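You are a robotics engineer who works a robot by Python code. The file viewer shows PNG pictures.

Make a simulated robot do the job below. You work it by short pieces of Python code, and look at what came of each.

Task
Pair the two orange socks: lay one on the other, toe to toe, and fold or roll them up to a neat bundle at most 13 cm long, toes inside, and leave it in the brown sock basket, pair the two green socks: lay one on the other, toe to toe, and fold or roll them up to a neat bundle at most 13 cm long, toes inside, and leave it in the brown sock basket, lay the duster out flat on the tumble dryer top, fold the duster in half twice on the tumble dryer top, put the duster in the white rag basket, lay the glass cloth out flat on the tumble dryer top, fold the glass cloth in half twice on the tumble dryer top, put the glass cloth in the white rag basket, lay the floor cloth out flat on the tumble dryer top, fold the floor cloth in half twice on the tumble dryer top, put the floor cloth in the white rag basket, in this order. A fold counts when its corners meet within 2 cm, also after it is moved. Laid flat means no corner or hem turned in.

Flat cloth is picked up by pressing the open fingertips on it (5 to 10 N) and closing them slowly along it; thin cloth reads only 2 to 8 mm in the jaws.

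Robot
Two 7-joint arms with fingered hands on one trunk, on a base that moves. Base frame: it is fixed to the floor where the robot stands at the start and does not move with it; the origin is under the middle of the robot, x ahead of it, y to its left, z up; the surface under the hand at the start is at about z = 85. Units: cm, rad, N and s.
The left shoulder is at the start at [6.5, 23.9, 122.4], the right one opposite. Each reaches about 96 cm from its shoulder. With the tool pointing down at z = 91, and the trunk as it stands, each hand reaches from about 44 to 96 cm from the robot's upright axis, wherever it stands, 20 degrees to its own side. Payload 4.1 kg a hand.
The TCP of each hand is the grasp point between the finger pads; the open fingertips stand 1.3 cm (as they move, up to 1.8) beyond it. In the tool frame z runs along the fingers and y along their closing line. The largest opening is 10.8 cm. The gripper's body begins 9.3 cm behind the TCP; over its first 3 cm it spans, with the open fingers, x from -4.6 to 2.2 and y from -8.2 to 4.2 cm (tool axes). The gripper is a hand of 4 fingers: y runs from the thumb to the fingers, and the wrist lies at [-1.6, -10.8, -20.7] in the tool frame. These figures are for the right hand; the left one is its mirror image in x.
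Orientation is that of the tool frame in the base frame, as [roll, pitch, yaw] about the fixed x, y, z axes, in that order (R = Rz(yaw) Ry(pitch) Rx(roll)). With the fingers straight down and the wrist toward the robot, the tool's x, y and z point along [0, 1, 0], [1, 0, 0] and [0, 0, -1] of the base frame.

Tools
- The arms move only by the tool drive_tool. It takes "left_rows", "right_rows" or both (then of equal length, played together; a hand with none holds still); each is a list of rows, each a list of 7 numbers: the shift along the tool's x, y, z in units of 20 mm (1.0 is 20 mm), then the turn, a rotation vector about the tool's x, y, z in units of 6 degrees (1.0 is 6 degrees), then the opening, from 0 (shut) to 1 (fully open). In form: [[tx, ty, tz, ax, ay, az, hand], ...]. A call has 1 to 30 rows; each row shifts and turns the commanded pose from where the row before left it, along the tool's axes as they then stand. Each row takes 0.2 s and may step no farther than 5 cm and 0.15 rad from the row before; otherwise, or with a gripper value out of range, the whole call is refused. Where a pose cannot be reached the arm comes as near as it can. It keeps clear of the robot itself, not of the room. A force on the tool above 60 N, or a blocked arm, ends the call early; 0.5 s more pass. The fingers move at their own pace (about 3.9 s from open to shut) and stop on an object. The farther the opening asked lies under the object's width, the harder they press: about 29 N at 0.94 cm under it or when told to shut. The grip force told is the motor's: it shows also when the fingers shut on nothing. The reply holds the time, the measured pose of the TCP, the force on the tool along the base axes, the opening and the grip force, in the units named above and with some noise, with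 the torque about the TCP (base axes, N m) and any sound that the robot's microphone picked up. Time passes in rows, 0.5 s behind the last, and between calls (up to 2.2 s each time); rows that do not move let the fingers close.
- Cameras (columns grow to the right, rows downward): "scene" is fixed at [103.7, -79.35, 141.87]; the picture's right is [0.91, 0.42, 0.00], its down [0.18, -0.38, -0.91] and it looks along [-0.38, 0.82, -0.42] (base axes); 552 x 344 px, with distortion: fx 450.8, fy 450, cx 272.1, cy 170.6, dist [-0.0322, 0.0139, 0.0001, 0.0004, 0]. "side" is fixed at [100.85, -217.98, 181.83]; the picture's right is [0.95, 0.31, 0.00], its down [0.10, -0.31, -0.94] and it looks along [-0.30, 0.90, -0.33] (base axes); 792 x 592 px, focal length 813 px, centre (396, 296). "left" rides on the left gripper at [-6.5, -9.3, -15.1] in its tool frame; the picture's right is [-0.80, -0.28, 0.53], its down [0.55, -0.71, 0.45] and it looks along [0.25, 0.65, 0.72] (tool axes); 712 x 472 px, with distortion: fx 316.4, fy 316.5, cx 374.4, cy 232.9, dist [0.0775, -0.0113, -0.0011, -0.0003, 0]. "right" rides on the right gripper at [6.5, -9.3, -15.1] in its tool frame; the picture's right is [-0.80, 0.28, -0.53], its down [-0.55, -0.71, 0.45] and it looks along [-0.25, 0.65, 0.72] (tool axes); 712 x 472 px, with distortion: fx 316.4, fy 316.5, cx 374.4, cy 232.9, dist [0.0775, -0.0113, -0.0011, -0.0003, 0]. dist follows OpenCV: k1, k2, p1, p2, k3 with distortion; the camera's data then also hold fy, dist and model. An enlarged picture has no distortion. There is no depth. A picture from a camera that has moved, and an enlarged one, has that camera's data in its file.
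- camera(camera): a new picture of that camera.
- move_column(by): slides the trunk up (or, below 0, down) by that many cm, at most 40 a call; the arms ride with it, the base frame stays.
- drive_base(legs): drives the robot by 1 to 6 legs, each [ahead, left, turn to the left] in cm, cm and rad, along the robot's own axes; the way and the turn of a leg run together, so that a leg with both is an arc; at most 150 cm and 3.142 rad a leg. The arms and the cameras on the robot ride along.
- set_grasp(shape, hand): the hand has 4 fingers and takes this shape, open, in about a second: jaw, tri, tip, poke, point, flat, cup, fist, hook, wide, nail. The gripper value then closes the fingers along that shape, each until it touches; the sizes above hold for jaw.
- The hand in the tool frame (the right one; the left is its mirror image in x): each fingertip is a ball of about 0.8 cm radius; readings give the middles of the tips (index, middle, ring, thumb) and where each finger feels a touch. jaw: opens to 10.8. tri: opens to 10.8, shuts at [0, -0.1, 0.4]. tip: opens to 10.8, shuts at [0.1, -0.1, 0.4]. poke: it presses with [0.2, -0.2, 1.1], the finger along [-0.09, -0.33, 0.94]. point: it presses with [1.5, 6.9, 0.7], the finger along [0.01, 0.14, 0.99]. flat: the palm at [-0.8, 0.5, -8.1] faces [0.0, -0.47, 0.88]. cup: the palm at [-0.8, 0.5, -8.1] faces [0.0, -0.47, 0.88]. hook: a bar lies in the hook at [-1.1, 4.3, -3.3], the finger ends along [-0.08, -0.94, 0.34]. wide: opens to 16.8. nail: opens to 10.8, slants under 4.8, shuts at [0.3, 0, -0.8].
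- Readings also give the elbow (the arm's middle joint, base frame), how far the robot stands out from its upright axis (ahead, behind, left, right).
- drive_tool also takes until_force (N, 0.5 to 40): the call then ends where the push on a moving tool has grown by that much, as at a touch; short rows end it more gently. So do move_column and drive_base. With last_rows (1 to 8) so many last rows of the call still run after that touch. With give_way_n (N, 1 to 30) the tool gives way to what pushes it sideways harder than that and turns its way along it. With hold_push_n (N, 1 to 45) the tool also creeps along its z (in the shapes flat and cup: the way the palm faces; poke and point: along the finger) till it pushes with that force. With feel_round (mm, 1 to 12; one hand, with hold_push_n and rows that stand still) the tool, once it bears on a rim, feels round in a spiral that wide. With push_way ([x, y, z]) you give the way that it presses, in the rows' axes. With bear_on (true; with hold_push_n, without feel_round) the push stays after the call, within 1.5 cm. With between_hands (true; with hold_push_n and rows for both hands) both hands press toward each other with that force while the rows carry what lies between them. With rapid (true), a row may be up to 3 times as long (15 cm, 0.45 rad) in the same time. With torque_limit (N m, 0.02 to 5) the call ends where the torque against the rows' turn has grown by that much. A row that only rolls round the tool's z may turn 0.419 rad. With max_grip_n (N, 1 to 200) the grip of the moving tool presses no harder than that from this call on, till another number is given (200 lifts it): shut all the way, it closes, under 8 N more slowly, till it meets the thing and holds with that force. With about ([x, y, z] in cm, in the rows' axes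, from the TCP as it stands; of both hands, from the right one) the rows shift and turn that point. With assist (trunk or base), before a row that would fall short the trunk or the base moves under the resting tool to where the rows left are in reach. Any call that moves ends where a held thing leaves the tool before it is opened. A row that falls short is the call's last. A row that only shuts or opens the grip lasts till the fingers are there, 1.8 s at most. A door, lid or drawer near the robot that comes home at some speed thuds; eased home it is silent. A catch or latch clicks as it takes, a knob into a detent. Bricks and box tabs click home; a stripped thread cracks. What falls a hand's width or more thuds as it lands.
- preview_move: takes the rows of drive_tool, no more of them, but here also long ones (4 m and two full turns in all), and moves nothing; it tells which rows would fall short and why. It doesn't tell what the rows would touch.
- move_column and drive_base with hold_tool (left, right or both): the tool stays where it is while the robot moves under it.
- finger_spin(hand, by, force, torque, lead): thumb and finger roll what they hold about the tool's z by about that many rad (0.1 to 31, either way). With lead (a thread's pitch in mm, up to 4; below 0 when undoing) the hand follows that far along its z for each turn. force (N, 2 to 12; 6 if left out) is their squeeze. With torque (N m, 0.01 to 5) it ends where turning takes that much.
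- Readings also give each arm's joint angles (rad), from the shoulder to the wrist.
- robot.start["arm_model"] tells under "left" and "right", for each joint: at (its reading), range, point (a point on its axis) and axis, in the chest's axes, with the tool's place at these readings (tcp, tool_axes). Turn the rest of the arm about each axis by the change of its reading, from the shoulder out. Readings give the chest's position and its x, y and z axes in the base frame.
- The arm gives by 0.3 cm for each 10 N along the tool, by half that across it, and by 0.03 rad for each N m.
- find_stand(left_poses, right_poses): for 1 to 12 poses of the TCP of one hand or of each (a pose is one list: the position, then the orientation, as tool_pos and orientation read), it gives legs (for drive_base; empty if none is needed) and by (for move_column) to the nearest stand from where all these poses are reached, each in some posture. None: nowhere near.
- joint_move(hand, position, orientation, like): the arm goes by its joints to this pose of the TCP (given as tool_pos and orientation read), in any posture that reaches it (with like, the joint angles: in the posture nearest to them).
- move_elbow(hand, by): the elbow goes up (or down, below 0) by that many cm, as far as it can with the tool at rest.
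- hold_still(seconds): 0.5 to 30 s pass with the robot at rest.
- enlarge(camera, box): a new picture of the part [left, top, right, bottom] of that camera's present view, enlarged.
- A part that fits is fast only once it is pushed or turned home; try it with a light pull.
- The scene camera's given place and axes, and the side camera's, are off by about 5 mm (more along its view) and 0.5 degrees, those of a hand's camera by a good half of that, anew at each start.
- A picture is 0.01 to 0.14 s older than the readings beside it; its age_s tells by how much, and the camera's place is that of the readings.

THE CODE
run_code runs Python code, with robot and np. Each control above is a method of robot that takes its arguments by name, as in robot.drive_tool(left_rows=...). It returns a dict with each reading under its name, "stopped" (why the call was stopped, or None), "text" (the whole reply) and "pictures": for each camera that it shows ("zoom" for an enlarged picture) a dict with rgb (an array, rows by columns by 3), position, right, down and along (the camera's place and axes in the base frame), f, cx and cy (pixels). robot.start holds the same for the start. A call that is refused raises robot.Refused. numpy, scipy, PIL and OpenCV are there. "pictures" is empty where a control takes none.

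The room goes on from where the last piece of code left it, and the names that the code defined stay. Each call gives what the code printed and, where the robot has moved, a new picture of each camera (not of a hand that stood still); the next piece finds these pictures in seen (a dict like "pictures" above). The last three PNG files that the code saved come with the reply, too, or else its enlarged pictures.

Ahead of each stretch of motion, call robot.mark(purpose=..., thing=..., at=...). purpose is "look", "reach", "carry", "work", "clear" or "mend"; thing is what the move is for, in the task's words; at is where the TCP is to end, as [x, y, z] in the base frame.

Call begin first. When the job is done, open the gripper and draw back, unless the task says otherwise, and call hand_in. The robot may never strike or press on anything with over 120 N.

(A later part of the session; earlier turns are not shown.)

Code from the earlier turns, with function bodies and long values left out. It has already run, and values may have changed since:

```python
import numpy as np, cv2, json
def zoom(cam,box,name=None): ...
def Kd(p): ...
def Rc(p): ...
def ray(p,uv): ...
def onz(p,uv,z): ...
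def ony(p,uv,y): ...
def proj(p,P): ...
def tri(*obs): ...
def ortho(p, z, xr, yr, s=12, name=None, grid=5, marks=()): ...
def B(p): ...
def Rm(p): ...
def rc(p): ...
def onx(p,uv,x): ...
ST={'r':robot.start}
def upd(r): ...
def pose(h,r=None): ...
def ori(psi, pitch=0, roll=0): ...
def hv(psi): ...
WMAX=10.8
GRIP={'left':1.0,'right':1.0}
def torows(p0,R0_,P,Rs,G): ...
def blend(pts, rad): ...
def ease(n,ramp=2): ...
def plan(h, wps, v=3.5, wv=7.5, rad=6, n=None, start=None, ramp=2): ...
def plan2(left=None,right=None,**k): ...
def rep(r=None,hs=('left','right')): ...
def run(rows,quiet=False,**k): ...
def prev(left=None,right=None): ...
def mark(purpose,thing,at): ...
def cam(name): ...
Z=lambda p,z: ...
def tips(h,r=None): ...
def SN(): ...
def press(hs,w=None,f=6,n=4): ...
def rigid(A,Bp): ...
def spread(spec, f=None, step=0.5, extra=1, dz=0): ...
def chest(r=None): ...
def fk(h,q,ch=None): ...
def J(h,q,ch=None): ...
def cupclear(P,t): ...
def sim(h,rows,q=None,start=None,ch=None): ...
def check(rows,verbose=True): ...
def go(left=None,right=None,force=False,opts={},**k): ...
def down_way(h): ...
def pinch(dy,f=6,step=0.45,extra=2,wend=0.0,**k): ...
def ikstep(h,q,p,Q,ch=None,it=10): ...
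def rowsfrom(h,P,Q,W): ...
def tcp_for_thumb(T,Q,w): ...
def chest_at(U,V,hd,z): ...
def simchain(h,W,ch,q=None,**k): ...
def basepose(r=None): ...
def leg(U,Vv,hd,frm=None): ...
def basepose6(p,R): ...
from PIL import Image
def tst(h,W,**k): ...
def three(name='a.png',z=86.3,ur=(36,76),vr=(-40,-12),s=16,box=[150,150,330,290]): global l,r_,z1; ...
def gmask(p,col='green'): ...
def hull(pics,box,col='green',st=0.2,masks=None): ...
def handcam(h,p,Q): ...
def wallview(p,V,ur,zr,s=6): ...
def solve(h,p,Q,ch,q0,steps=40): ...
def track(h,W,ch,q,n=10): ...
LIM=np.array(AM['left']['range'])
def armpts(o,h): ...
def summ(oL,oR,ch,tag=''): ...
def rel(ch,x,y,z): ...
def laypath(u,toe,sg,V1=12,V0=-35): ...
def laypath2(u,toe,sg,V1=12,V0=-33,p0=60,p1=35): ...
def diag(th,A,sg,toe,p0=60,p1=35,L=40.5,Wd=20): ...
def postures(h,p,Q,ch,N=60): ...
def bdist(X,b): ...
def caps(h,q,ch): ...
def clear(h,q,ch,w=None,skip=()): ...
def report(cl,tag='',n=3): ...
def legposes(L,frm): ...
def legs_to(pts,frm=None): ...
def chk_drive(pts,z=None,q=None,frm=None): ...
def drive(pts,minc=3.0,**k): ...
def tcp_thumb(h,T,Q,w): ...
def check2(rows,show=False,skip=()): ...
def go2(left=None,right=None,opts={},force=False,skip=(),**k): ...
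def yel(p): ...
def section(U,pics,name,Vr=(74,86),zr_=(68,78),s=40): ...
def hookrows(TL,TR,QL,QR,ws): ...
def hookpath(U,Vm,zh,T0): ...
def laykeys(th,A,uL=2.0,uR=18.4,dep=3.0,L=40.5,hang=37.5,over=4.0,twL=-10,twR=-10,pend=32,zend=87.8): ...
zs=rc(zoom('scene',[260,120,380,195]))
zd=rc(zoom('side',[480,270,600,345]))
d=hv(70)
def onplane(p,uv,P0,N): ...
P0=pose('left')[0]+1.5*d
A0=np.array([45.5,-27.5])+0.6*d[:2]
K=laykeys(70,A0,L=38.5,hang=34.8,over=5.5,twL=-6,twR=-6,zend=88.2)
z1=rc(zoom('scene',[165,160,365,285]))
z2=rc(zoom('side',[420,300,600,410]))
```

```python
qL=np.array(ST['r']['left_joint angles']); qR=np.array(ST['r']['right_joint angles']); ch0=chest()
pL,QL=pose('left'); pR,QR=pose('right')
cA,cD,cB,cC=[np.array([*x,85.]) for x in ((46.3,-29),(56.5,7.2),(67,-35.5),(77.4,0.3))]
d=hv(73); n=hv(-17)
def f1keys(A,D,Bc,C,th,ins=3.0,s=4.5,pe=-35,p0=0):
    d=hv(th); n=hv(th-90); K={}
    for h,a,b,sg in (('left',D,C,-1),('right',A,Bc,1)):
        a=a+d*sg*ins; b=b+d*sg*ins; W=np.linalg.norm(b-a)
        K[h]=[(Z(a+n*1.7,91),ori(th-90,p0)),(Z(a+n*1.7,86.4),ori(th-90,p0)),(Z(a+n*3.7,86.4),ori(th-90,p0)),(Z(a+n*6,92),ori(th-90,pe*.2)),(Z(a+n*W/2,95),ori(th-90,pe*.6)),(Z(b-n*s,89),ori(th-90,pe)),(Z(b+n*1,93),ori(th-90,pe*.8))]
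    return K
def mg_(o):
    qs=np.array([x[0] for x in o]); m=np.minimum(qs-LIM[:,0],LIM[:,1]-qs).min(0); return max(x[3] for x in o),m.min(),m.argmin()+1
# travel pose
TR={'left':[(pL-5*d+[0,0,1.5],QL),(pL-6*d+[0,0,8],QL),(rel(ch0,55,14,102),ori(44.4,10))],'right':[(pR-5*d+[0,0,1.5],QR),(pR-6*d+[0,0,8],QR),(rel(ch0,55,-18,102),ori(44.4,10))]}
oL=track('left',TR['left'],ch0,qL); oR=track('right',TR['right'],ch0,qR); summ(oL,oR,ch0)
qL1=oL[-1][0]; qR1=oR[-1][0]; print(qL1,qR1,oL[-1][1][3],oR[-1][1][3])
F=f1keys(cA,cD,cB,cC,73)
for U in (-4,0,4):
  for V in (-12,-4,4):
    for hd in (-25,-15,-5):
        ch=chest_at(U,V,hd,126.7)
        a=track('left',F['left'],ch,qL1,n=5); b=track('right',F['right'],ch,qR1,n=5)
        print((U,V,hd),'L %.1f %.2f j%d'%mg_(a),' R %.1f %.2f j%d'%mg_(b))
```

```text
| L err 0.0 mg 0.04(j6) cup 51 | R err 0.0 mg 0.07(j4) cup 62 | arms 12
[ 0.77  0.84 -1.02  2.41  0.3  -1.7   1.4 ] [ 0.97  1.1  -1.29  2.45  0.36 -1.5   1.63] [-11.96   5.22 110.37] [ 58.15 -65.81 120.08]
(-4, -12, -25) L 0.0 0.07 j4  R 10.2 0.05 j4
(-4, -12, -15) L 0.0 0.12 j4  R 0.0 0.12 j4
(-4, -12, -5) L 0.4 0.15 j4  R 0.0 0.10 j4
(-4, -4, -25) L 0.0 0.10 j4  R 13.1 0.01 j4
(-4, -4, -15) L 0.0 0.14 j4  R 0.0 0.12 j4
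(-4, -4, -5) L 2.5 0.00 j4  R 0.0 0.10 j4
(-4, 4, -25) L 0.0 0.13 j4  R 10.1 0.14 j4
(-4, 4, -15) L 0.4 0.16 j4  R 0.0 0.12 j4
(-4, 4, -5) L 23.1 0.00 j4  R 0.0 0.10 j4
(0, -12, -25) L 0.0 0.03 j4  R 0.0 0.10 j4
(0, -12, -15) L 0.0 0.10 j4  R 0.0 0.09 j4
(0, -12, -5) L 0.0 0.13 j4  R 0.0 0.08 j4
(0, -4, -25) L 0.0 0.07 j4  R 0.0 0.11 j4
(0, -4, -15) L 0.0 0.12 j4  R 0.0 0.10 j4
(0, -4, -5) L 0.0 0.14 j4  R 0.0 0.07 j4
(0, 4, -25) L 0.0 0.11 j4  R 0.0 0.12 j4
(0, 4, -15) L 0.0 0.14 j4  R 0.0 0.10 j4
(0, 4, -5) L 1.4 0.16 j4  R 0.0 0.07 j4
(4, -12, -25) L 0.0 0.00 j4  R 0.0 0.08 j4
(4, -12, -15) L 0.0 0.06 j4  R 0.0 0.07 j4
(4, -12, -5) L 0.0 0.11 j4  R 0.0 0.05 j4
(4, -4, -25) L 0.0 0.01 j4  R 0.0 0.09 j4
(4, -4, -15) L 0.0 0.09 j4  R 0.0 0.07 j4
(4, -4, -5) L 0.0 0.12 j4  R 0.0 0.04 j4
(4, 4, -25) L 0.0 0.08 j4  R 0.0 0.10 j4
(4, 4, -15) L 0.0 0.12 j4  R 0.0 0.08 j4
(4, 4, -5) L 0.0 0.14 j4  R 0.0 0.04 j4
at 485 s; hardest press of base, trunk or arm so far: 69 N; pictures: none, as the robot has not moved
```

```python
TR={'left':[(pL-5*d+[0,0,1.5],QL),(pL-5.5*d+[0,0,7],QL),(rel(ch0,60,-2,101),ori(44.4,20))],'right':[(pR-5*d+[0,0,1.5],QR),(pR-5.5*d+[0,0,7],QR),(rel(ch0,61,-30,101),ori(44.4,20))]}
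oL=track('left',TR['left'],ch0,qL); oR=track('right',TR['right'],ch0,qR); summ(oL,oR,ch0)
for h,o in (('left',oL),('right',oR)): report([clear(h,x[0],ch0,w=3) for x in o],h,4)
qL1=oL[-1][0]; qR1=oR[-1][0]; print(qL1,qR1,oL[-1][1][3],oR[-1][1][3])
def f2keys(h,E0,E1,s=4.5,pe=-30,p0=0):
    u=(E1-E0)/np.linalg.norm(E1-E0); ps=np.degrees(np.arctan2(u[1],u[0])); L=np.linalg.norm(E1-E0)
    return [(Z(E0+u*1.7,92),ori(ps,p0)),(Z(E0+u*1.7,86.4),ori(ps,p0)),(Z(E0+u*3.7,86.4),ori(ps,p0)),(Z(E0+u*9,96),ori(ps,pe*.2)),(Z(E0+u*L/2,101),ori(ps,pe*.6)),(Z(E1-u*s,90),ori(ps,pe)),(Z(E1+u*1,93),ori(ps,pe*.8))]
Er=cA*.25+cB*.75; El=cD*.25+cC*.75
res=[]
for U in (0,4):
  for V in (-16,-8,0):
    for hd in (-20,-10,0):
      for z in (126.7,):
        ch=chest_at(U,V,hd,z)
        a=track('left',F['left'],ch,qL1,n=5); b=track('right',F['right'],ch,qR1,n=5)
        a2=track('left',f2keys('left',El,Er),ch,a[-1][0],n=6); b2=track('right',f2keys('right',Er,El),ch,b[-1][0],n=6)
        print((U,V,hd,z),'L %.1f %.2f j%d'%mg_(a),' R %.1f %.2f j%d'%mg_(b),'| f2 L %.1f %.2f j%d'%mg_(a2),' R %.1f %.2f j%d'%mg_(b2))
```

```text
| L err 0.0 mg 0.07(j6) cup 50 | R err 0.0 mg 0.26(j4) cup 66 | arms 12
  clear left machines 6.8, sink 8.2, panel 9.3, doors 15.1
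  clear right tap 1.5, sink 4.1, machines 6.7, baskets 14.0
[ 0.95  0.45 -1.24  2.06  0.04 -1.74  1.51] [ 0.73  1.33 -1.16  2.25  0.12 -1.05  1.57] [  3.58  -0.32 108.13] [ 55.98 -76.32 121.38]
(0, -16, -20, 126.7) L 0.0 0.10 j4  R 0.0 0.19 j4 | f2 L 0.0 0.65 j6  R 39.3 0.00 j2
(0, -16, -10, 126.7) L 0.0 0.20 j4  R 0.0 0.16 j6 | f2 L 0.0 0.62 j6  R 14.5 0.00 j2
(0, -16, 0, 126.7) L 0.0 0.31 j4  R 0.0 0.10 j6 | f2 L 0.0 0.38 j2  R 10.1 0.09 j4
(0, -8, -20, 126.7) L 0.0 0.13 j4  R 0.0 0.20 j4 | f2 L 0.0 0.64 j6  R 47.4 0.00 j2
(0, -8, -10, 126.7) L 0.0 0.24 j4  R 0.0 0.18 j4 | f2 L 0.0 0.40 j2  R 9.1 0.00 j2
(0, -8, 0, 126.7) L 0.0 0.35 j6  R 0.0 0.11 j4 | f2 L 3.7 0.00 j2  R 1.2 0.22 j4
(0, 0, -20, 126.7) L 0.0 0.19 j4  R 0.0 0.23 j4 | f2 L 0.0 0.40 j2  R 9.1 0.00 j2
(0, 0, -10, 126.7) L 0.0 0.31 j4  R 0.0 0.19 j4 | f2 L 4.6 0.00 j2  R 9.0 0.15 j4
(0, 0, 0, 126.7) L 6.3 0.34 j6  R 0.0 0.09 j4 | f2 L 48.7 0.00 j2  R 0.0 0.61 j2
(4, -16, -20, 126.7) L 0.0 0.02 j4  R 0.0 0.14 j6 | f2 L 0.0 0.60 j4  R 51.8 0.00 j2
(4, -16, -10, 126.7) L 0.0 0.12 j4  R 0.0 0.07 j6 | f2 L 0.0 0.66 j6  R 12.5 0.00 j2
(4, -16, 0, 126.7) L 0.0 0.22 j4  R 0.0 0.01 j6 | f2 L 0.0 0.45 j2  R 3.1 0.18 j2
(4, -8, -20, 126.7) L 0.0 0.05 j4  R 0.0 0.16 j4 | f2 L 0.0 0.65 j6  R 17.0 0.00 j2
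(4, -8, -10, 126.7) L 0.0 0.14 j4  R 0.0 0.11 j4 | f2 L 0.0 0.47 j2  R 2.9 0.07 j2
(4, -8, 0, 126.7) L 0.0 0.25 j4  R 0.0 0.02 j4 | f2 L 0.0 0.15 j2  R 0.0 0.49 j2
(4, 0, -20, 126.7) L 0.0 0.10 j4  R 0.0 0.18 j4 | f2 L 0.0 0.48 j2  R 2.9 0.00 j2
(4, 0, -10, 126.7) L 0.0 0.21 j4  R 0.0 0.10 j4 | f2 L 0.6 0.02 j2  R 0.0 0.40 j2
(4, 0, 0, 126.7) L 0.0 0.32 j6  R 0.0 0.00 j4 | f2 L 15.9 0.00 j2  R 0.0 0.63 j4
at 485 s; hardest press of base, trunk or arm so far: 69 N; pictures: none, as the robot has not moved
```

```python
d=hv(70)
W={}
for h,(p,Q) in (('left',(pL,QL)),('right',(pR,QR))):
    W[h]=[(p-0.9*d+[0,0,-0.1],Q,2.6),(p-5.5*d+[0,0,0.8],Q,2.6),(p-6*d+[0,0,5],Q,4.0),(p-3*d+[0,0,10]+(np.array([0,3,0]) if h=='left' else np.array([-1,1,0])),Q,4.0)]
rows={}
for h in W:
    p,Q=pose(h)
    P=[p-d*x+[0,0,z] for x,z in ((0.2,0),(0.5,0),(0.9,0),(1.5,0),(2.5,.1),(3.7,.3),(4.9,.8),(5.7,2),(5.9,3.8),(5.4,6),(4.4,8),(3.3,9.4),(2.7,10))]
    rows.update(rowsfrom(h,P,Q,[2.6]*7+[4.0]*6))
ok=check2(rows); print(ok, robot.preview_move(**rows)['text'][:200])
if ok:
    mark('clear','duster',P[-1]); r=run(rows)
```

```text
chk left n 13 margin 0.06(j6) err 0.00 elb [ 13. -16. 103.] q [ 0.91 -0.04 -1.46  1.69 -0.38 -1.95  1.89]
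  clear left machines 6.6, sink 7.5, panel 9.1
 chk right n 13 margin 0.63(j4) err 0.00 elb [ 49. -85. 115.] q [ 0.15  1.29 -0.62  1.89 -0.32  0.05  1.71]
  clear right sink 4.0, tap 5.5, machines 6.6
True every row is in reach
left fingertips at the last pose, as now bent (base frame): [[54.7, -12.9, 98.6], [53.0, -12.5, 98.1], [51.2, -12.3, 97.8], [53.7, -13.9, 98.0]]
right fingertips at the last pose
left p [ 47.92 -27.54  98.23] psi 64.2 z [ 0.48  0.33 -0.81] w 4.0 gf 0.0 F [ 0.97 -1.72 -0.1 ] elb [ 14. -14. 104.] q [ 0.97 -0.02 -1.51  1.71 -0.29 -1.98  1.97]
right p [ 62.69 -33.27  98.27] psi 63.9 z [-0.05  0.58 -0.81] w 3.77 gf 0.0 F [ 1.59  0.49 -5.4 ] elb [ 49. -85. 115.] q [ 0.15  1.29 -0.61  1.87 -0.39  0.06  1.78]
at 488 s; hardest press of base, trunk or arm so far: 69 N; pictures: scene, right, left, side
```

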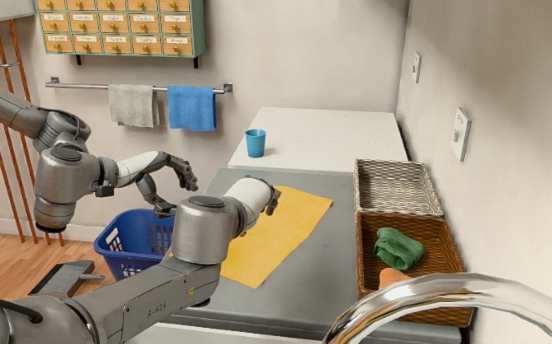

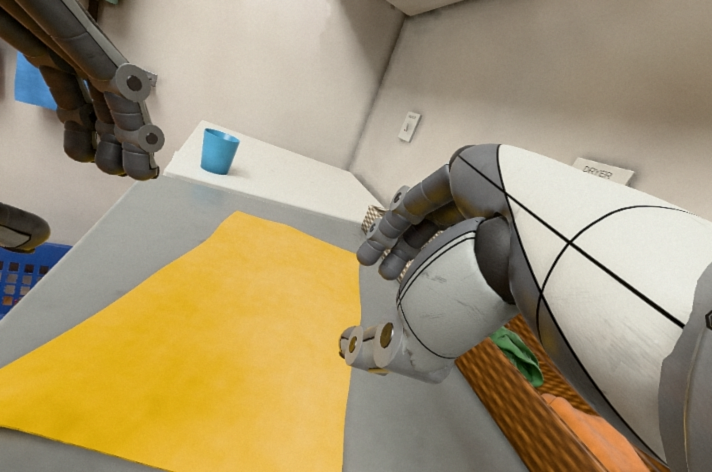

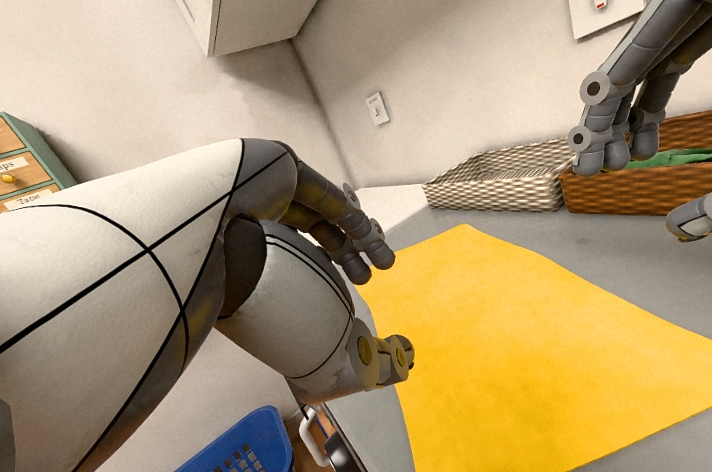

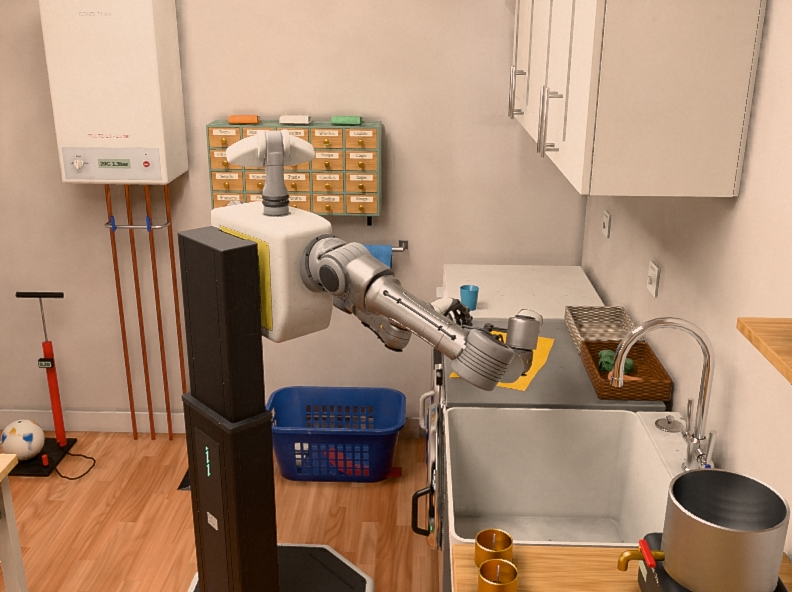

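```python
three('a.png',85.3,(38,84),(-42,14),9,[165,160,365,310])
chk_drive([(2,-12,-12)])
```

```text
clear left machines 9.6, sink 9.7, panel 12.9
  clear right tap 6.7, sink 8.2, machines 9.7
  base U max 2.0 V max -12.0
at 488 s; hardest press of base, trunk or arm so far: 69 N; pictures: a.png
```

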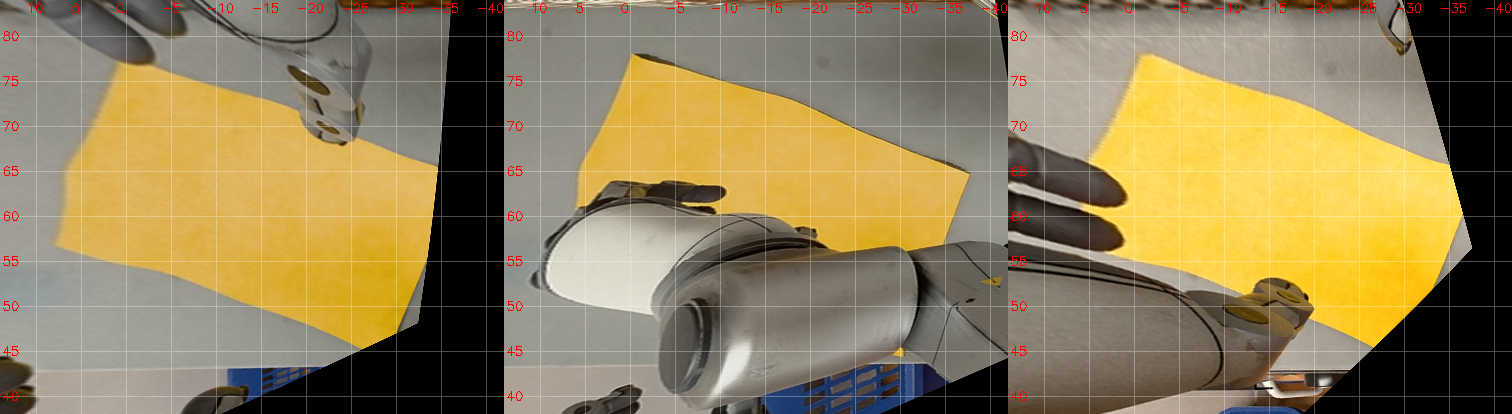

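```python
mark('reach','duster',(55,-48,98))
ok=drive([(0.5,-12,-12)])
rep()
if ok:
    z1=rc(zoom('scene',[165,160,365,310])); l=cam('left'); r_=cam('right')
    Image.fromarray(np.hstack([ortho(p,85.3,(38,84),(-42,14),12) for p in (z1,l)])).save('a.png')
```

```text
clear left machines 9.6, sink 9.7, panel 12.9
  clear right tap 6.8, sink 8.2, machines 9.7
  base U max 0.5 V max -12.0
base [ -0.  -10.6 -12.5] 3.0 s None
left p [ 47.95 -40.55  98.22] psi 7.0 z [ 0.54 -0.23 -0.81] w 4.0 gf 0.1 F [-1.33  0.06 -0.2 ] elb [ 41.  -4. 104.] q [ 0.97 -0.02 -1.51  1.71 -0.3  -1.98  1.97]
right p [ 51.16 -56.08  98.19] psi 6.6 z [ 0.47  0.35 -0.81] w 3.77 gf 0.1 F [ 0.97 -1.   -2.1 ] elb [  0. -72. 115.] q [ 0.14  1.29 -0.61  1.87 -0.39  0.06  1.78]
at 491 s; hardest press of base, trunk or arm so far: 69 N; pictures: scene, right, left, side, a.png
```

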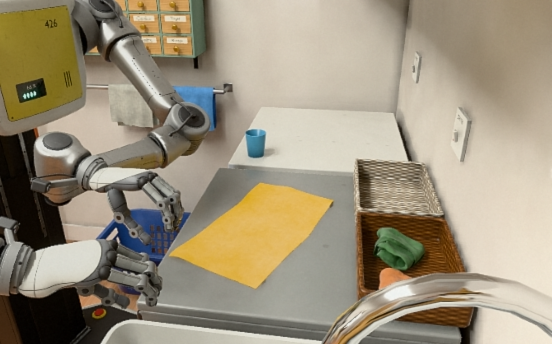

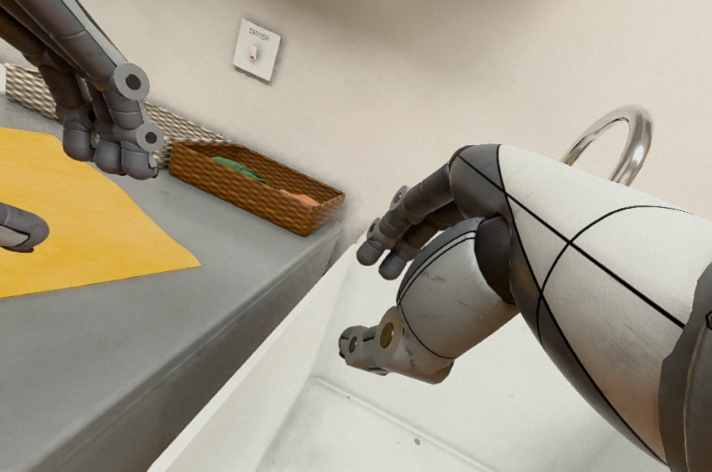

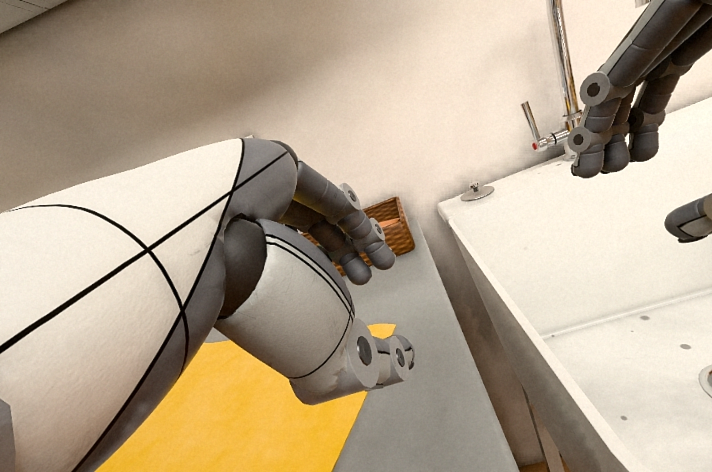

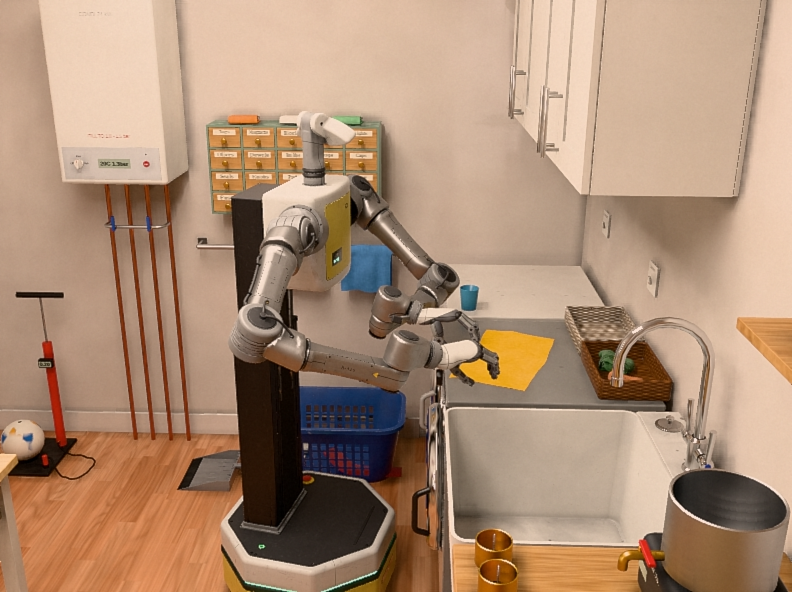

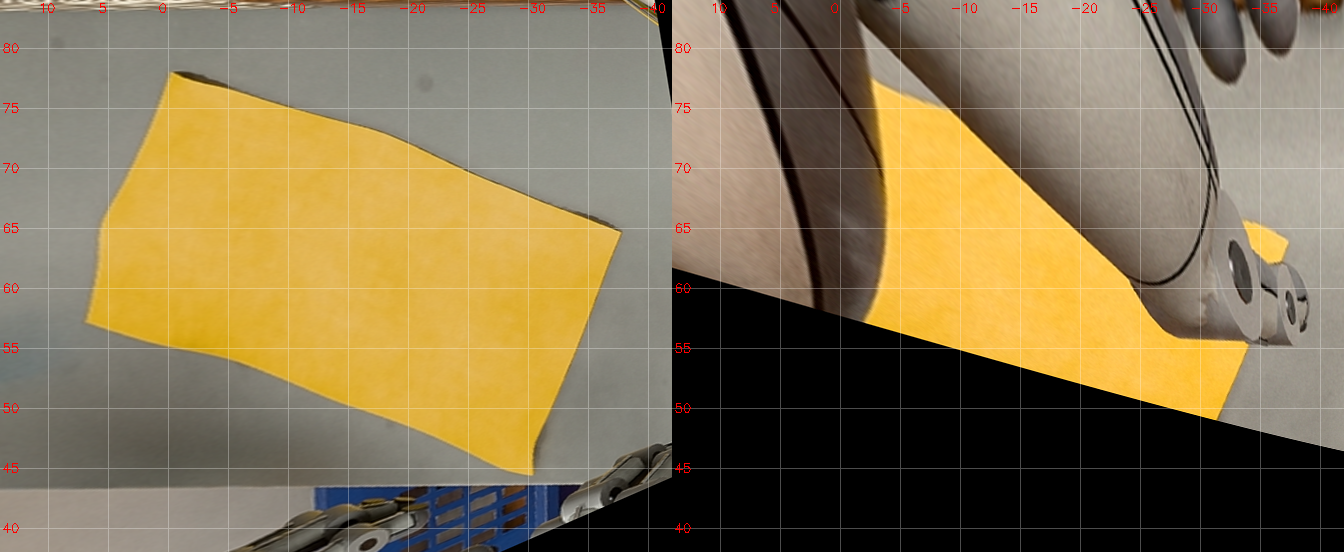

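```python
cA,cB,cC,cD=[np.array([*x,85.]) for x in ((43.9,-29.8),(64.2,-37.3),(77.5,0.2),(56.6,7.4))]
th=70.7; d=hv(th); n=hv(th-90)
F=f1keys(cA,cD,cB,cC,th,ins=3.3)
ch=chest(); qL=np.array(ST['r']['left_joint angles']); qR=np.array(ST['r']['right_joint angles'])
a=track('left',F['left'],ch,qL,n=8); b=track('right',F['right'],ch,qR,n=8); summ(a,b,ch)
print([x[1][3].round(0) for x in a[7::8]]); print([x[1][3].round(0) for x in b[7::8]])
for h,o in (('left',a),('right',b)): report([clear(h,x[0],ch,w=3) for x in o],h,4)
mark('reach','duster',F['right'][0][0])
WL=[(Z(F['left'][0][0]-5*d,95),ori(th-90,6),4.0),(Z(F['left'][0][0],90),F['left'][0][1],4.0)]
WR=[(Z(F['right'][0][0]-5*d,95),ori(th-90,6),4.0),(Z(F['right'][0][0],90),F['right'][0][1],4.0)]
r=go2(WL,WR,v=3.6)
```

```text
| L err 0.0 mg 0.05(j6) cup 14 | R err 0.0 mg 0.13(j4) cup 51 | arms 13
[array([ 37.,  40., 121.]), array([ 36.,  39., 118.]), array([ 38.,  38., 118.]), array([ 41.,  37., 123.]), array([ 46.,  31., 126.]), array([ 50.,  20., 122.]), array([ 51.,  18., 124.])]
[array([ 29., -59., 109.]), array([ 28., -58., 107.]), array([ 29., -59., 108.]), array([ 31., -59., 112.]), array([ 33., -59., 116.]), array([ 35., -55., 115.]), array([ 37., -54., 118.])]
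  clear left baskets 3.9, cup 5.2, machines 7.4, panel 12.8
  clear right sink 6.0, machines 7.4, panel 10.1, baskets 12.6
 chk left n 16 margin 0.03(j6) err 0.00 elb [ 37.  40. 120.] q [ 0.71  1.29 -1.33  2.31  0.3  -1.04  1.45]
  clear left cup 5.5, sink 10.3, machines 10.5
 chk right n 16 margin 0.04(j4) err 0.00 elb [ 28. -58. 107.] q [ 0.85  0.62 -1.42  2.29  0.27 -1.82  1.81]
  clear right sink 7.0, machines 11.1, panel 13.7
left p [57.29  3.77 89.81] psi -19.4 z [-0. -0. -1.] w 4.0 gf 0.1 F [-0.98  0.58  1.8 ] elb [ 37.  40. 119.] q [ 0.71  1.28 -1.32  2.31  0.31 -1.04  1.44]
right p [ 46.72 -27.04  89.98] psi -19.4 z [-0. -0. -1.] w 3.77 gf 0.0 F [ 0.17 -0.15 -1.1 ] elb [ 28. -58. 107.] q [ 0.84  0.62 -1.4   2.29  0.27 -1.83  1.79]
at 495 s; hardest press of base, trunk or arm so far: 69 N; pictures: scene, right, left, side
```

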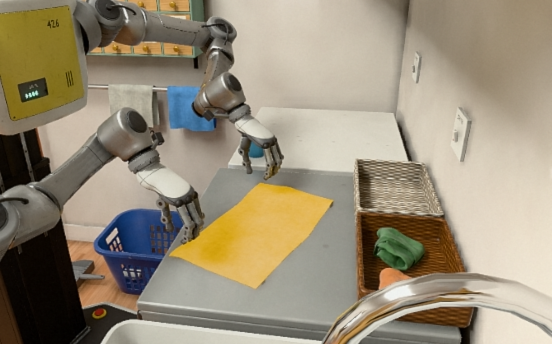

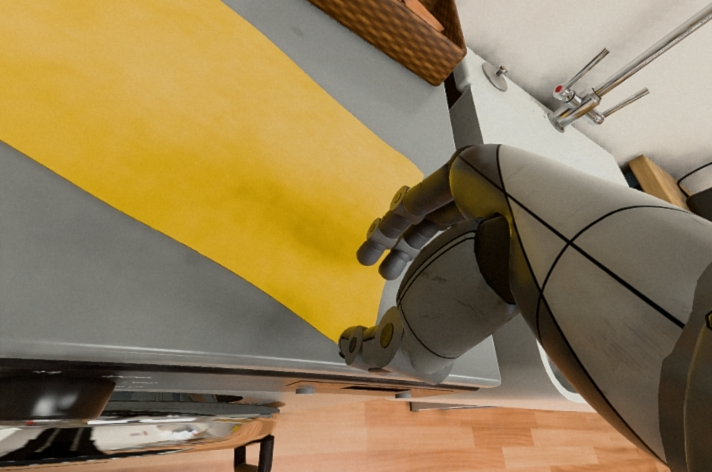

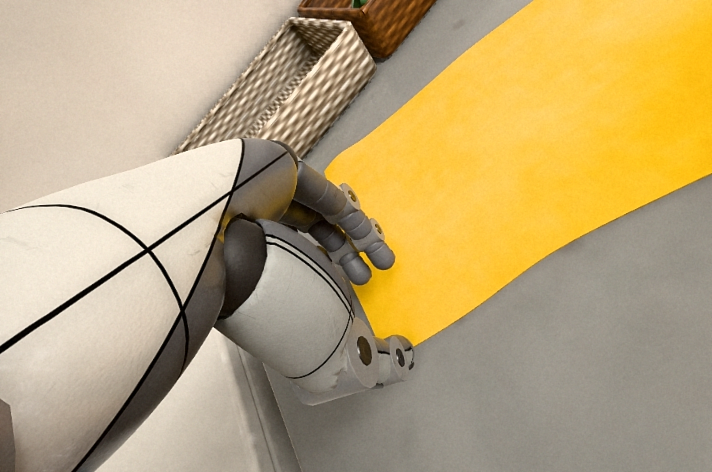

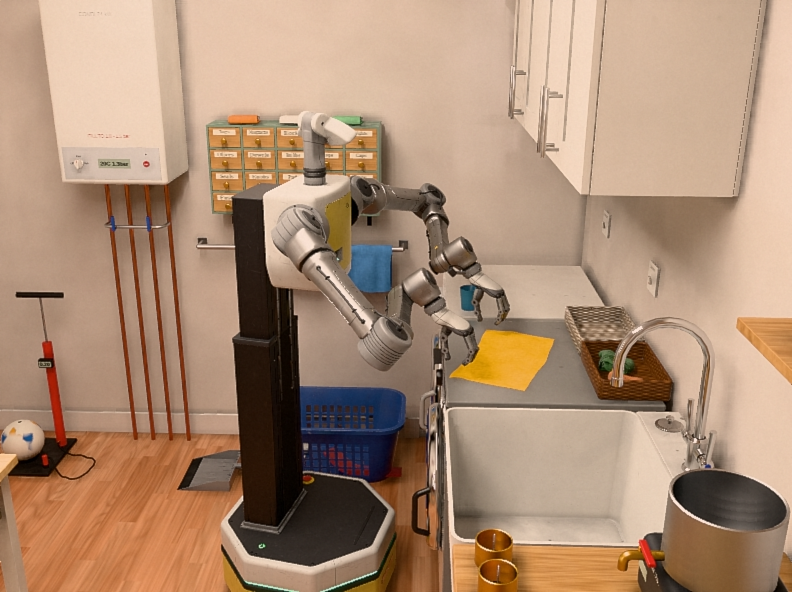

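```python
l=cam('left'); r_=cam('right')
Image.fromarray(np.hstack([ortho(l,85.3,(40,82),(-16,14),17,marks=tips('left')),ortho(r_,85.3,(40,82),(-40,-10),17,marks=tips('right'))])).save('a.png')
print(tips('left'),tips('right'))
```

```text
[[59.61  2.06 89.43]
 [60.26  3.76 89.43]
 [60.86  5.47 89.78]
 [54.7   4.86 89.47]] [[ 49.67 -27.07  89.53]
 [ 49.02 -28.92  89.62]
 [ 48.43 -30.63  89.91]
 [ 44.06 -26.31  89.62]]
at 495 s; hardest press of base, trunk or arm so far: 69 N; pictures: a.png
```

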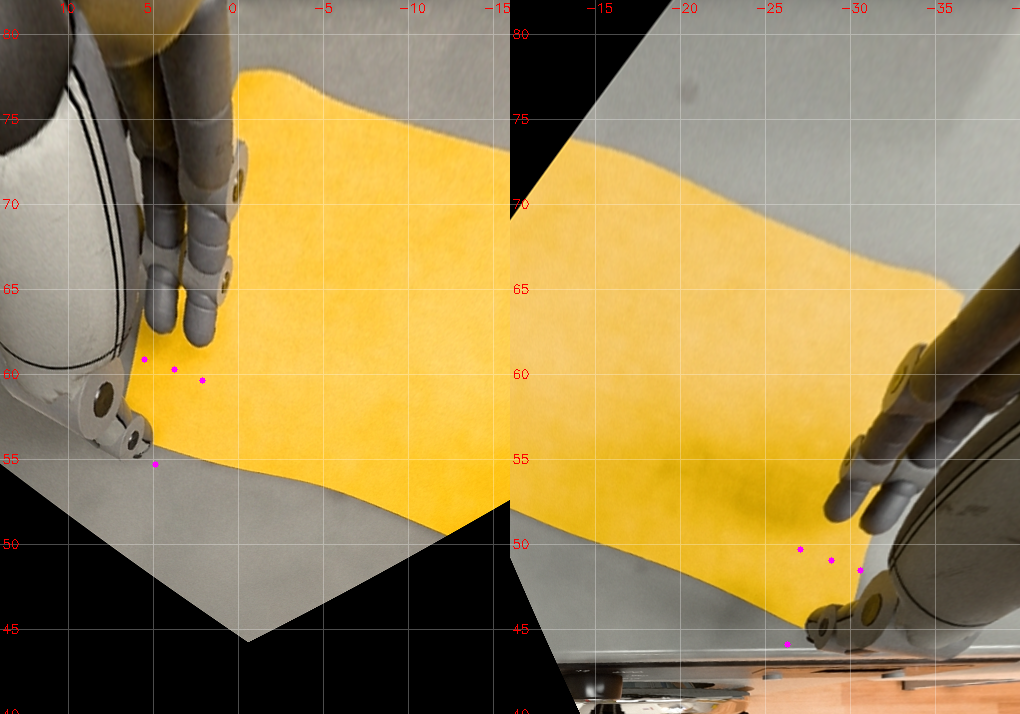

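```python
def pinch2(dy,f=5,step=0.45,lead=3,extra=2,wend=0.0,**k):
    n=max(int(np.ceil((GRIP[h]*WMAX-wend)/step)) for h in dy); rows={}
    for h,s in dy.items():
        w0=GRIP[h]*WMAX; dd=(w0-wend)/n
        R=pose(h)[1]; y=R[:,1].copy(); y[2]=0; y/=np.linalg.norm(y); t=R.T@y*s*dd/2
        rows[h+'_rows']=[[0,0,0,0,0,0,GRIP[h]]]*lead+[[*map(float,t),0,0,0,max(0,(w0-dd*(i+1))/WMAX)] for i in range(n)]+[[0,0,0,0,0,0,wend/WMAX]]*extra
    return run(rows,hold_push_n=f,**k)
pL,QL=pose('left'); pR,QR=pose('right')
mark('reach','duster',Z(pR,86.5))
r=go2([(Z(pL,86.75),ori(th-90),4.0)],[(Z(pR+0.25*n+0.3*d,86.75),ori(th-90),4.0)],v=1.6,ramp=1)
if r and not r['stopped']:
    mark('work','duster',Z(pR+2*n,86.4))
    r=pinch2({'left':.45,'right':.45},f=5,max_grip_n=12)
    print(tips('left'),tips('right'))
```

```text
chk left n 4 margin 0.22(j4) err 0.00 elb [ 37.  40. 117.] q [ 0.66  1.24 -1.33  2.25  0.24 -1.02  1.45]
  clear left machines 8.1, cup 11.9, panel 15.7
 chk right n 4 margin 0.19(j6) err 0.00 elb [ 27. -58. 105.] q [ 0.8   0.61 -1.45  2.22  0.21 -1.75  1.8 ]
  clear right machines 7.9, panel 10.6, doors 13.8
left p [57.26  3.77 86.83] psi -19.4 z [-0.  0. -1.] w 4.0 gf 0.0 F [0.22 0.77 0.6 ] elb [ 37.  40. 118.] q [ 0.68  1.24 -1.35  2.25  0.24 -1.02  1.46]
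right p [ 47.03 -26.86  86.74] psi -19.4 z [ 0.  0. -1.] w 3.77 gf 0.1 F [ 0.29 -1.95 -0.8 ] elb [ 27. -57. 105.] q [ 0.8   0.61 -1.44  2.22  0.2  -1.75  1.79]
left p [59.02  3.13 86.37] psi -19.4 z [-0.  0. -1.] w 0.0 gf 0.0 F [-2.35  0.86  5.6 ] elb [ 38.  39. 117.] q [ 0.7   1.21 -1.34  2.19  0.27 -1.    1.44]
right p [ 48.8  -27.54  86.48] psi -19.4 z [ 0.01  0.   -1.  ] w 0.0 gf 7.5 F [ 1.39 -0.6   1.3 ] elb [ 27. -58. 106.] q [ 0.8   0.62 -1.42  2.17  0.22 -1.71  1.77]
STOPPED stopped in row 14 (left hand): the held thing left the tool; the commanded pose is now the measured one
  > stopped in row 14 (left hand): the held thing left the tool; the commanded pose is now the measured one
[[59.37  2.04 86.04]
 [59.75  3.98 85.97]
 [60.08  5.62 86.45]
 [58.33  3.21 86.1 ]] [[ 49.44 -26.78  85.94]
 [ 48.74 -28.52  85.95]
 [ 47.99 -30.25  86.35]
 [ 48.2  -27.23  86.09]]
at 500 s; hardest press of base, trunk or arm so far: 69 N; pictures: scene, right, left, side
```

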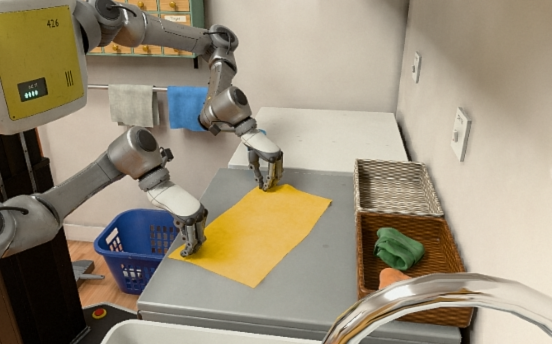

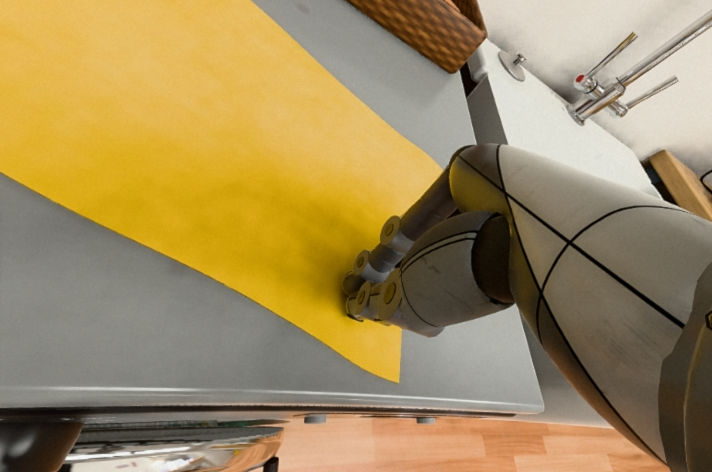

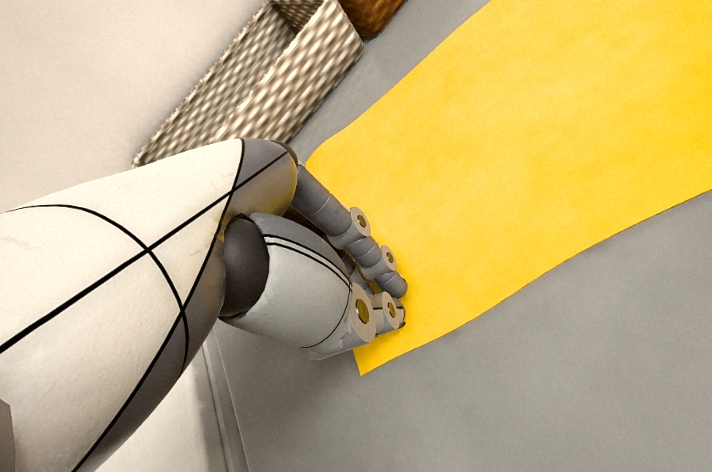

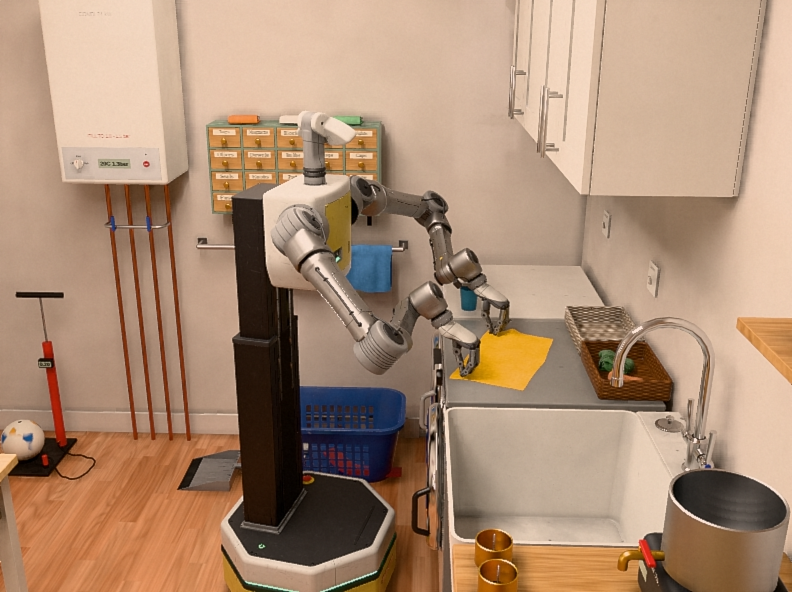

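```python
print(ST['r']['text']); print([k for k in ST['r'].keys()])
zoom('left',[290,230,470,400],'a.png'); zoom('right',[270,220,450,390],'b.png')
```

```text
time: 499.9
left_tool_pos: [56.0, 18.89, 86.37]
left_orientation: [-3.14, -0.002, 1.504]
left_contact_force: [-2.5, 0.2, 5.6]
left_mean force: [-2.49, 0.86, 2.23]
left_moment: [-0.2, -0.51, 0.01]
left_width: 0.0
left_grasp_force: 0.0
left_shape: jaw
left_fingertips: [[-0.91, 0.7, 0.33], [1.04, 0.41, 0.4], [2.7, 0.17, -0.07], [-0.16, -0.67, 0.27]]
left_joint angles: [0.696, 1.206, -1.344, 2.19, 0.272, -1.004, 1.436]
left_elbow: [25.9, 47.4, 117.0]
right_tool_pos: [54.41, -13.4, 86.48]
right_orientation: [3.138, -0.005, 1.505]
right_contact_force: [1.5, -0.2, 1.3]
right_mean force: [-1.37, -1.66, 6.41]
right_moment: [0.07, 0.09, -0.08]
right_width: 0.0
right_grasp_force: 7.5
right_shape: jaw
right_fingertips: [[0.92, 0.35, 0.55], [-0.95, 0.26, 0.53], [-2.83, 0.13, 0.12], [0.09, -0.67, 0.39]]
right_joint angles: [0.803, 0.618, -1.415, 2.173, 0.216, -1.705, 1.766]
right_elbow: [41.2, -48.3, 105.6]
left joints allow a turn about the tool's z of: [1.047, -1.745]
right joints allow a turn about the tool's z of: [1.047, -1.92]
trunk travel left (down, up): [-77.5, 16.5]
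robot x, y, heading: [2.84, -10.24, 0.054]
stands out: [59.0, 29.0, 64.0, 46.0]
chest position: [3.7, -10.3, 126.78]
chest axes: [[0.9985, 0.0545, -0.0029], [-0.0545, 0.9985, -0.0008], [0.0029, 0.0009, 1.0]]
hardest press of base, trunk or arm so far: 69 N
stops so far: 3, the hardest at 64 N
stopped in row 14 (left hand): the held thing left the tool; the commanded pose is now the measured one
['stopped', 'text', 'time', 'left_tool_pos', 'left_orientation', 'left_contact_force', 'left_mean force', 'left_moment', 'left_width', 'left_grasp_force', 'left_shape', 'left_fingertips', 'left_joint angles', 'left_elbow', 'right_tool_pos', 'right_orientation', 'right_contact_force', 'right_mean force', 'right_moment', 'right_width', 'right_grasp_force', 'right_shape', 'right_fingertips', 'right_joint angles', 'right_elbow', "left joints allow a turn about the tool's z of", "right joints allow a turn about the tool's z of", 'trunk travel left (down, up)', 'robot x, y, heading', 'stands out', 'chest position', 'chest axes', 'hardest press of base, trunk or arm so far', 'stops so far', 'stopped in row 14 (left hand)', 'pictures']
at 500 s; hardest press of base, trunk or arm so far: 69 N; pictures: a.png, b.png
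```

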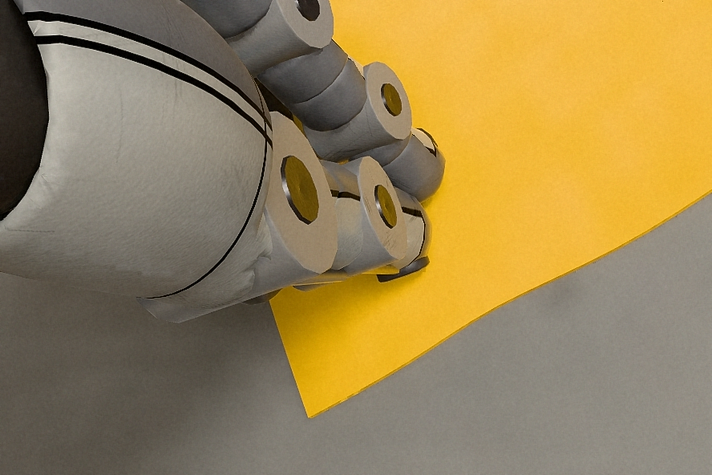

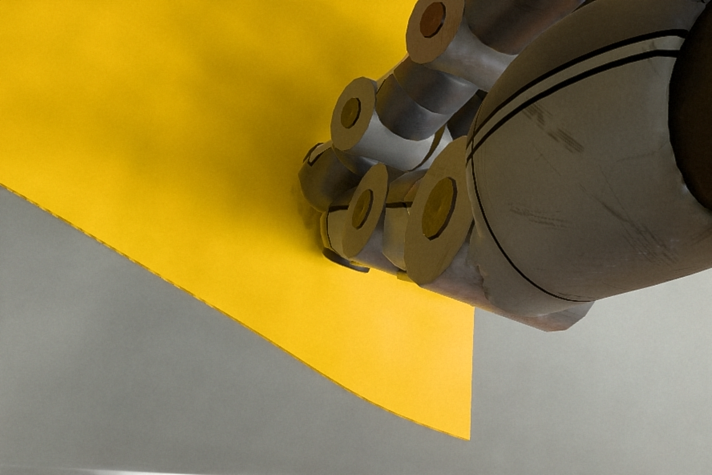

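```python
pL,QL=pose('left'); pR,QR=pose('right'); Q2=ori(th-90,2.2)
mark('mend','duster',Z(pR-0.5*n,86.5))
rows={}
for h,p in (('left',pL),('right',pR)):
    q=p-0.55*n
    rows.update(rowsfrom(h,[Z(p,87.0),Z(p-.2*n,87.3),Z(p-.4*n,87.3),Z(q,87.3),Z(q,87.3),Z(q,87.2),Z(q,87.0),Z(q,86.7)],[pose(h)[1]]+[Q2]*7,[0.0]+[3.7]*7))
r=run(rows)
if not r['stopped']:
    r=press(['left','right'],f=8,n=5); print(tips('left'),tips('right'))
    print([x for x in r['text'].split('\n') if any(k in x for k in ('mean','moment','touch','feel'))])
```

```text
left p [58.46  3.35 86.53] psi -19.4 z [ 0.03 -0.02 -1.  ] w 3.61 gf 0.0 F [-1.54 -1.44  0.1 ] elb [ 37.  39. 117.] q [ 0.65  1.22 -1.33  2.21  0.2  -1.    1.46]
right p [ 48.31 -27.27  86.63] psi -19.4 z [ 0.03 -0.01 -1.  ] w 3.58 gf 0.1 F [ 1.91 -2.09 -2.6 ] elb [ 27. -57. 105.] q [ 0.79  0.61 -1.44  2.19  0.17 -1.73  1.77]
left p [58.38  3.28 86.34] psi -19.5 z [ 0.02 -0.02 -1.  ] w 3.68 gf 0.0 F [-1.01  0.49 10.8 ] elb [ 37.  39. 116.] q [ 0.66  1.21 -1.33  2.2   0.21 -0.99  1.46]
right p [ 48.28 -27.29  86.39] psi -19.3 z [ 0.03 -0.01 -1.  ] w 3.86 gf 0.1 F [ 0.91 -1.19  7.4 ] elb [ 26. -57. 105.] q [ 0.79  0.61 -1.43  2.18  0.17 -1.72  1.77]
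  > left_touch: [-, -, -, [-0.13, -3.1, 1.24]]
[[60.52  1.53 86.03]
 [61.2   3.34 85.99]
 [61.69  4.92 86.37]
 [55.89  4.39 85.94]] [[ 50.96 -27.31  86.08]
 [ 50.47 -29.05  86.08]
 [ 49.75 -30.75  86.43]
 [ 45.68 -26.61  86.01]]
['left_mean force: [-1.23, -0.22, 7.7]', 'left_moment: [-0.15, 0.16, 0.05]', 'left_touch: [-, -, -, [-0.13, -3.1, 1.24]]', 'right_mean force: [1.05, -1.54, 7.0]', 'right_moment: [0.29, 0.34, 0.05]']
at 504 s; hardest press of base, trunk or arm so far: 69 N; pictures: scene, right, left, side
```

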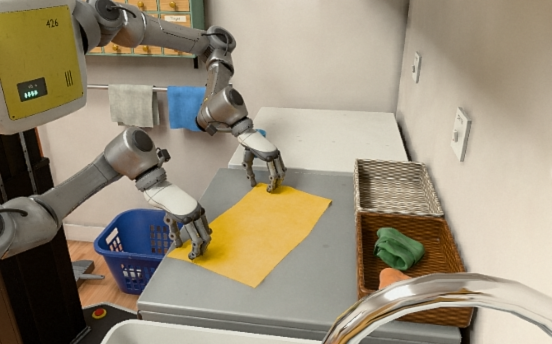

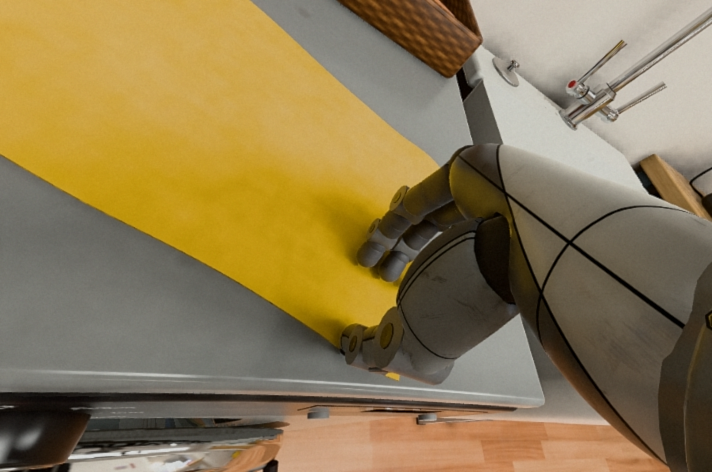

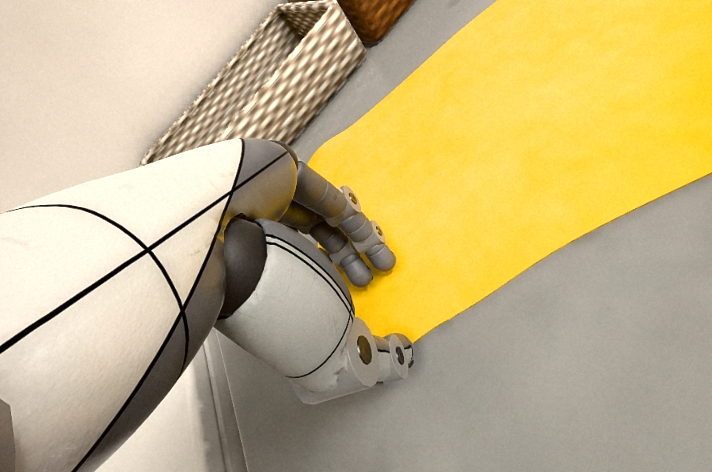

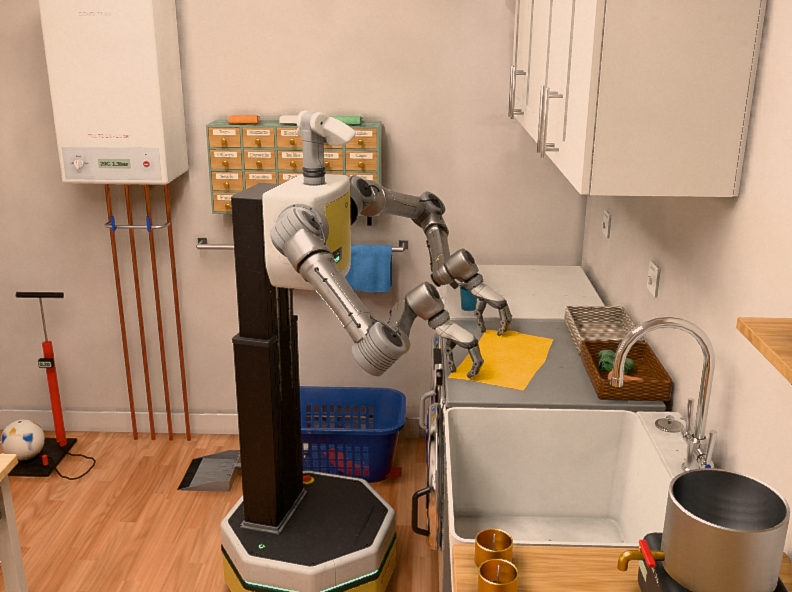

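```python
mark('work','duster',pose('right')[0]+1.3*n)
r=pinch2({'left':.35,'right':.35},f=8,step=0.35,lead=0,extra=3,max_grip_n=12)
print(tips('left'),tips('right'))
print([x for x in r['text'].split('\n') if any(k in x for k in ('mean','moment','touch','feel'))])
a=zoom('left',[290,210,490,400]); b=zoom('right',[250,210,450,400]); Image.fromarray(np.hstack([a['rgb'],b['rgb']])).save('a.png')
```

```text
left p [59.41  3.05 86.21] psi -19.4 z [ 0.04 -0.02 -1.  ] w 1.23 gf 12.4 F [-0.41  0.01  2.9 ] elb [ 37.  39. 116.] q [ 0.66  1.2  -1.32  2.18  0.21 -0.99  1.45]
right p [ 49.21 -27.54  86.44] psi -19.4 z [ 0.03 -0.01 -1.  ] w 1.01 gf 11.3 F [ 0.13 -0.66 -3.7 ] elb [ 27. -57. 105.] q [ 0.79  0.61 -1.42  2.16  0.18 -1.71  1.76]
STOPPED stopped in row 9 (left hand): the held thing left the tool; the commanded pose is now the measured one
  > stopped in row 9 (left hand): the held thing left the tool; the commanded pose is now the measured one
[[60.17  1.95 85.97]
 [60.9   3.47 85.98]
 [61.29  5.23 86.22]
 [58.7   3.14 86.09]] [[ 50.47 -27.07  86.16]
 [ 49.93 -28.78  86.06]
 [ 49.26 -30.45  86.46]
 [ 48.21 -27.12  86.23]]
['left_moment: [-0.27, -0.18, 0.15]', 'right_moment: [0.2, -0.3, 0.0]']
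at 506 s; hardest press of base, trunk or arm so far: 69 N; pictures: scene, right, left, side, a.png
```

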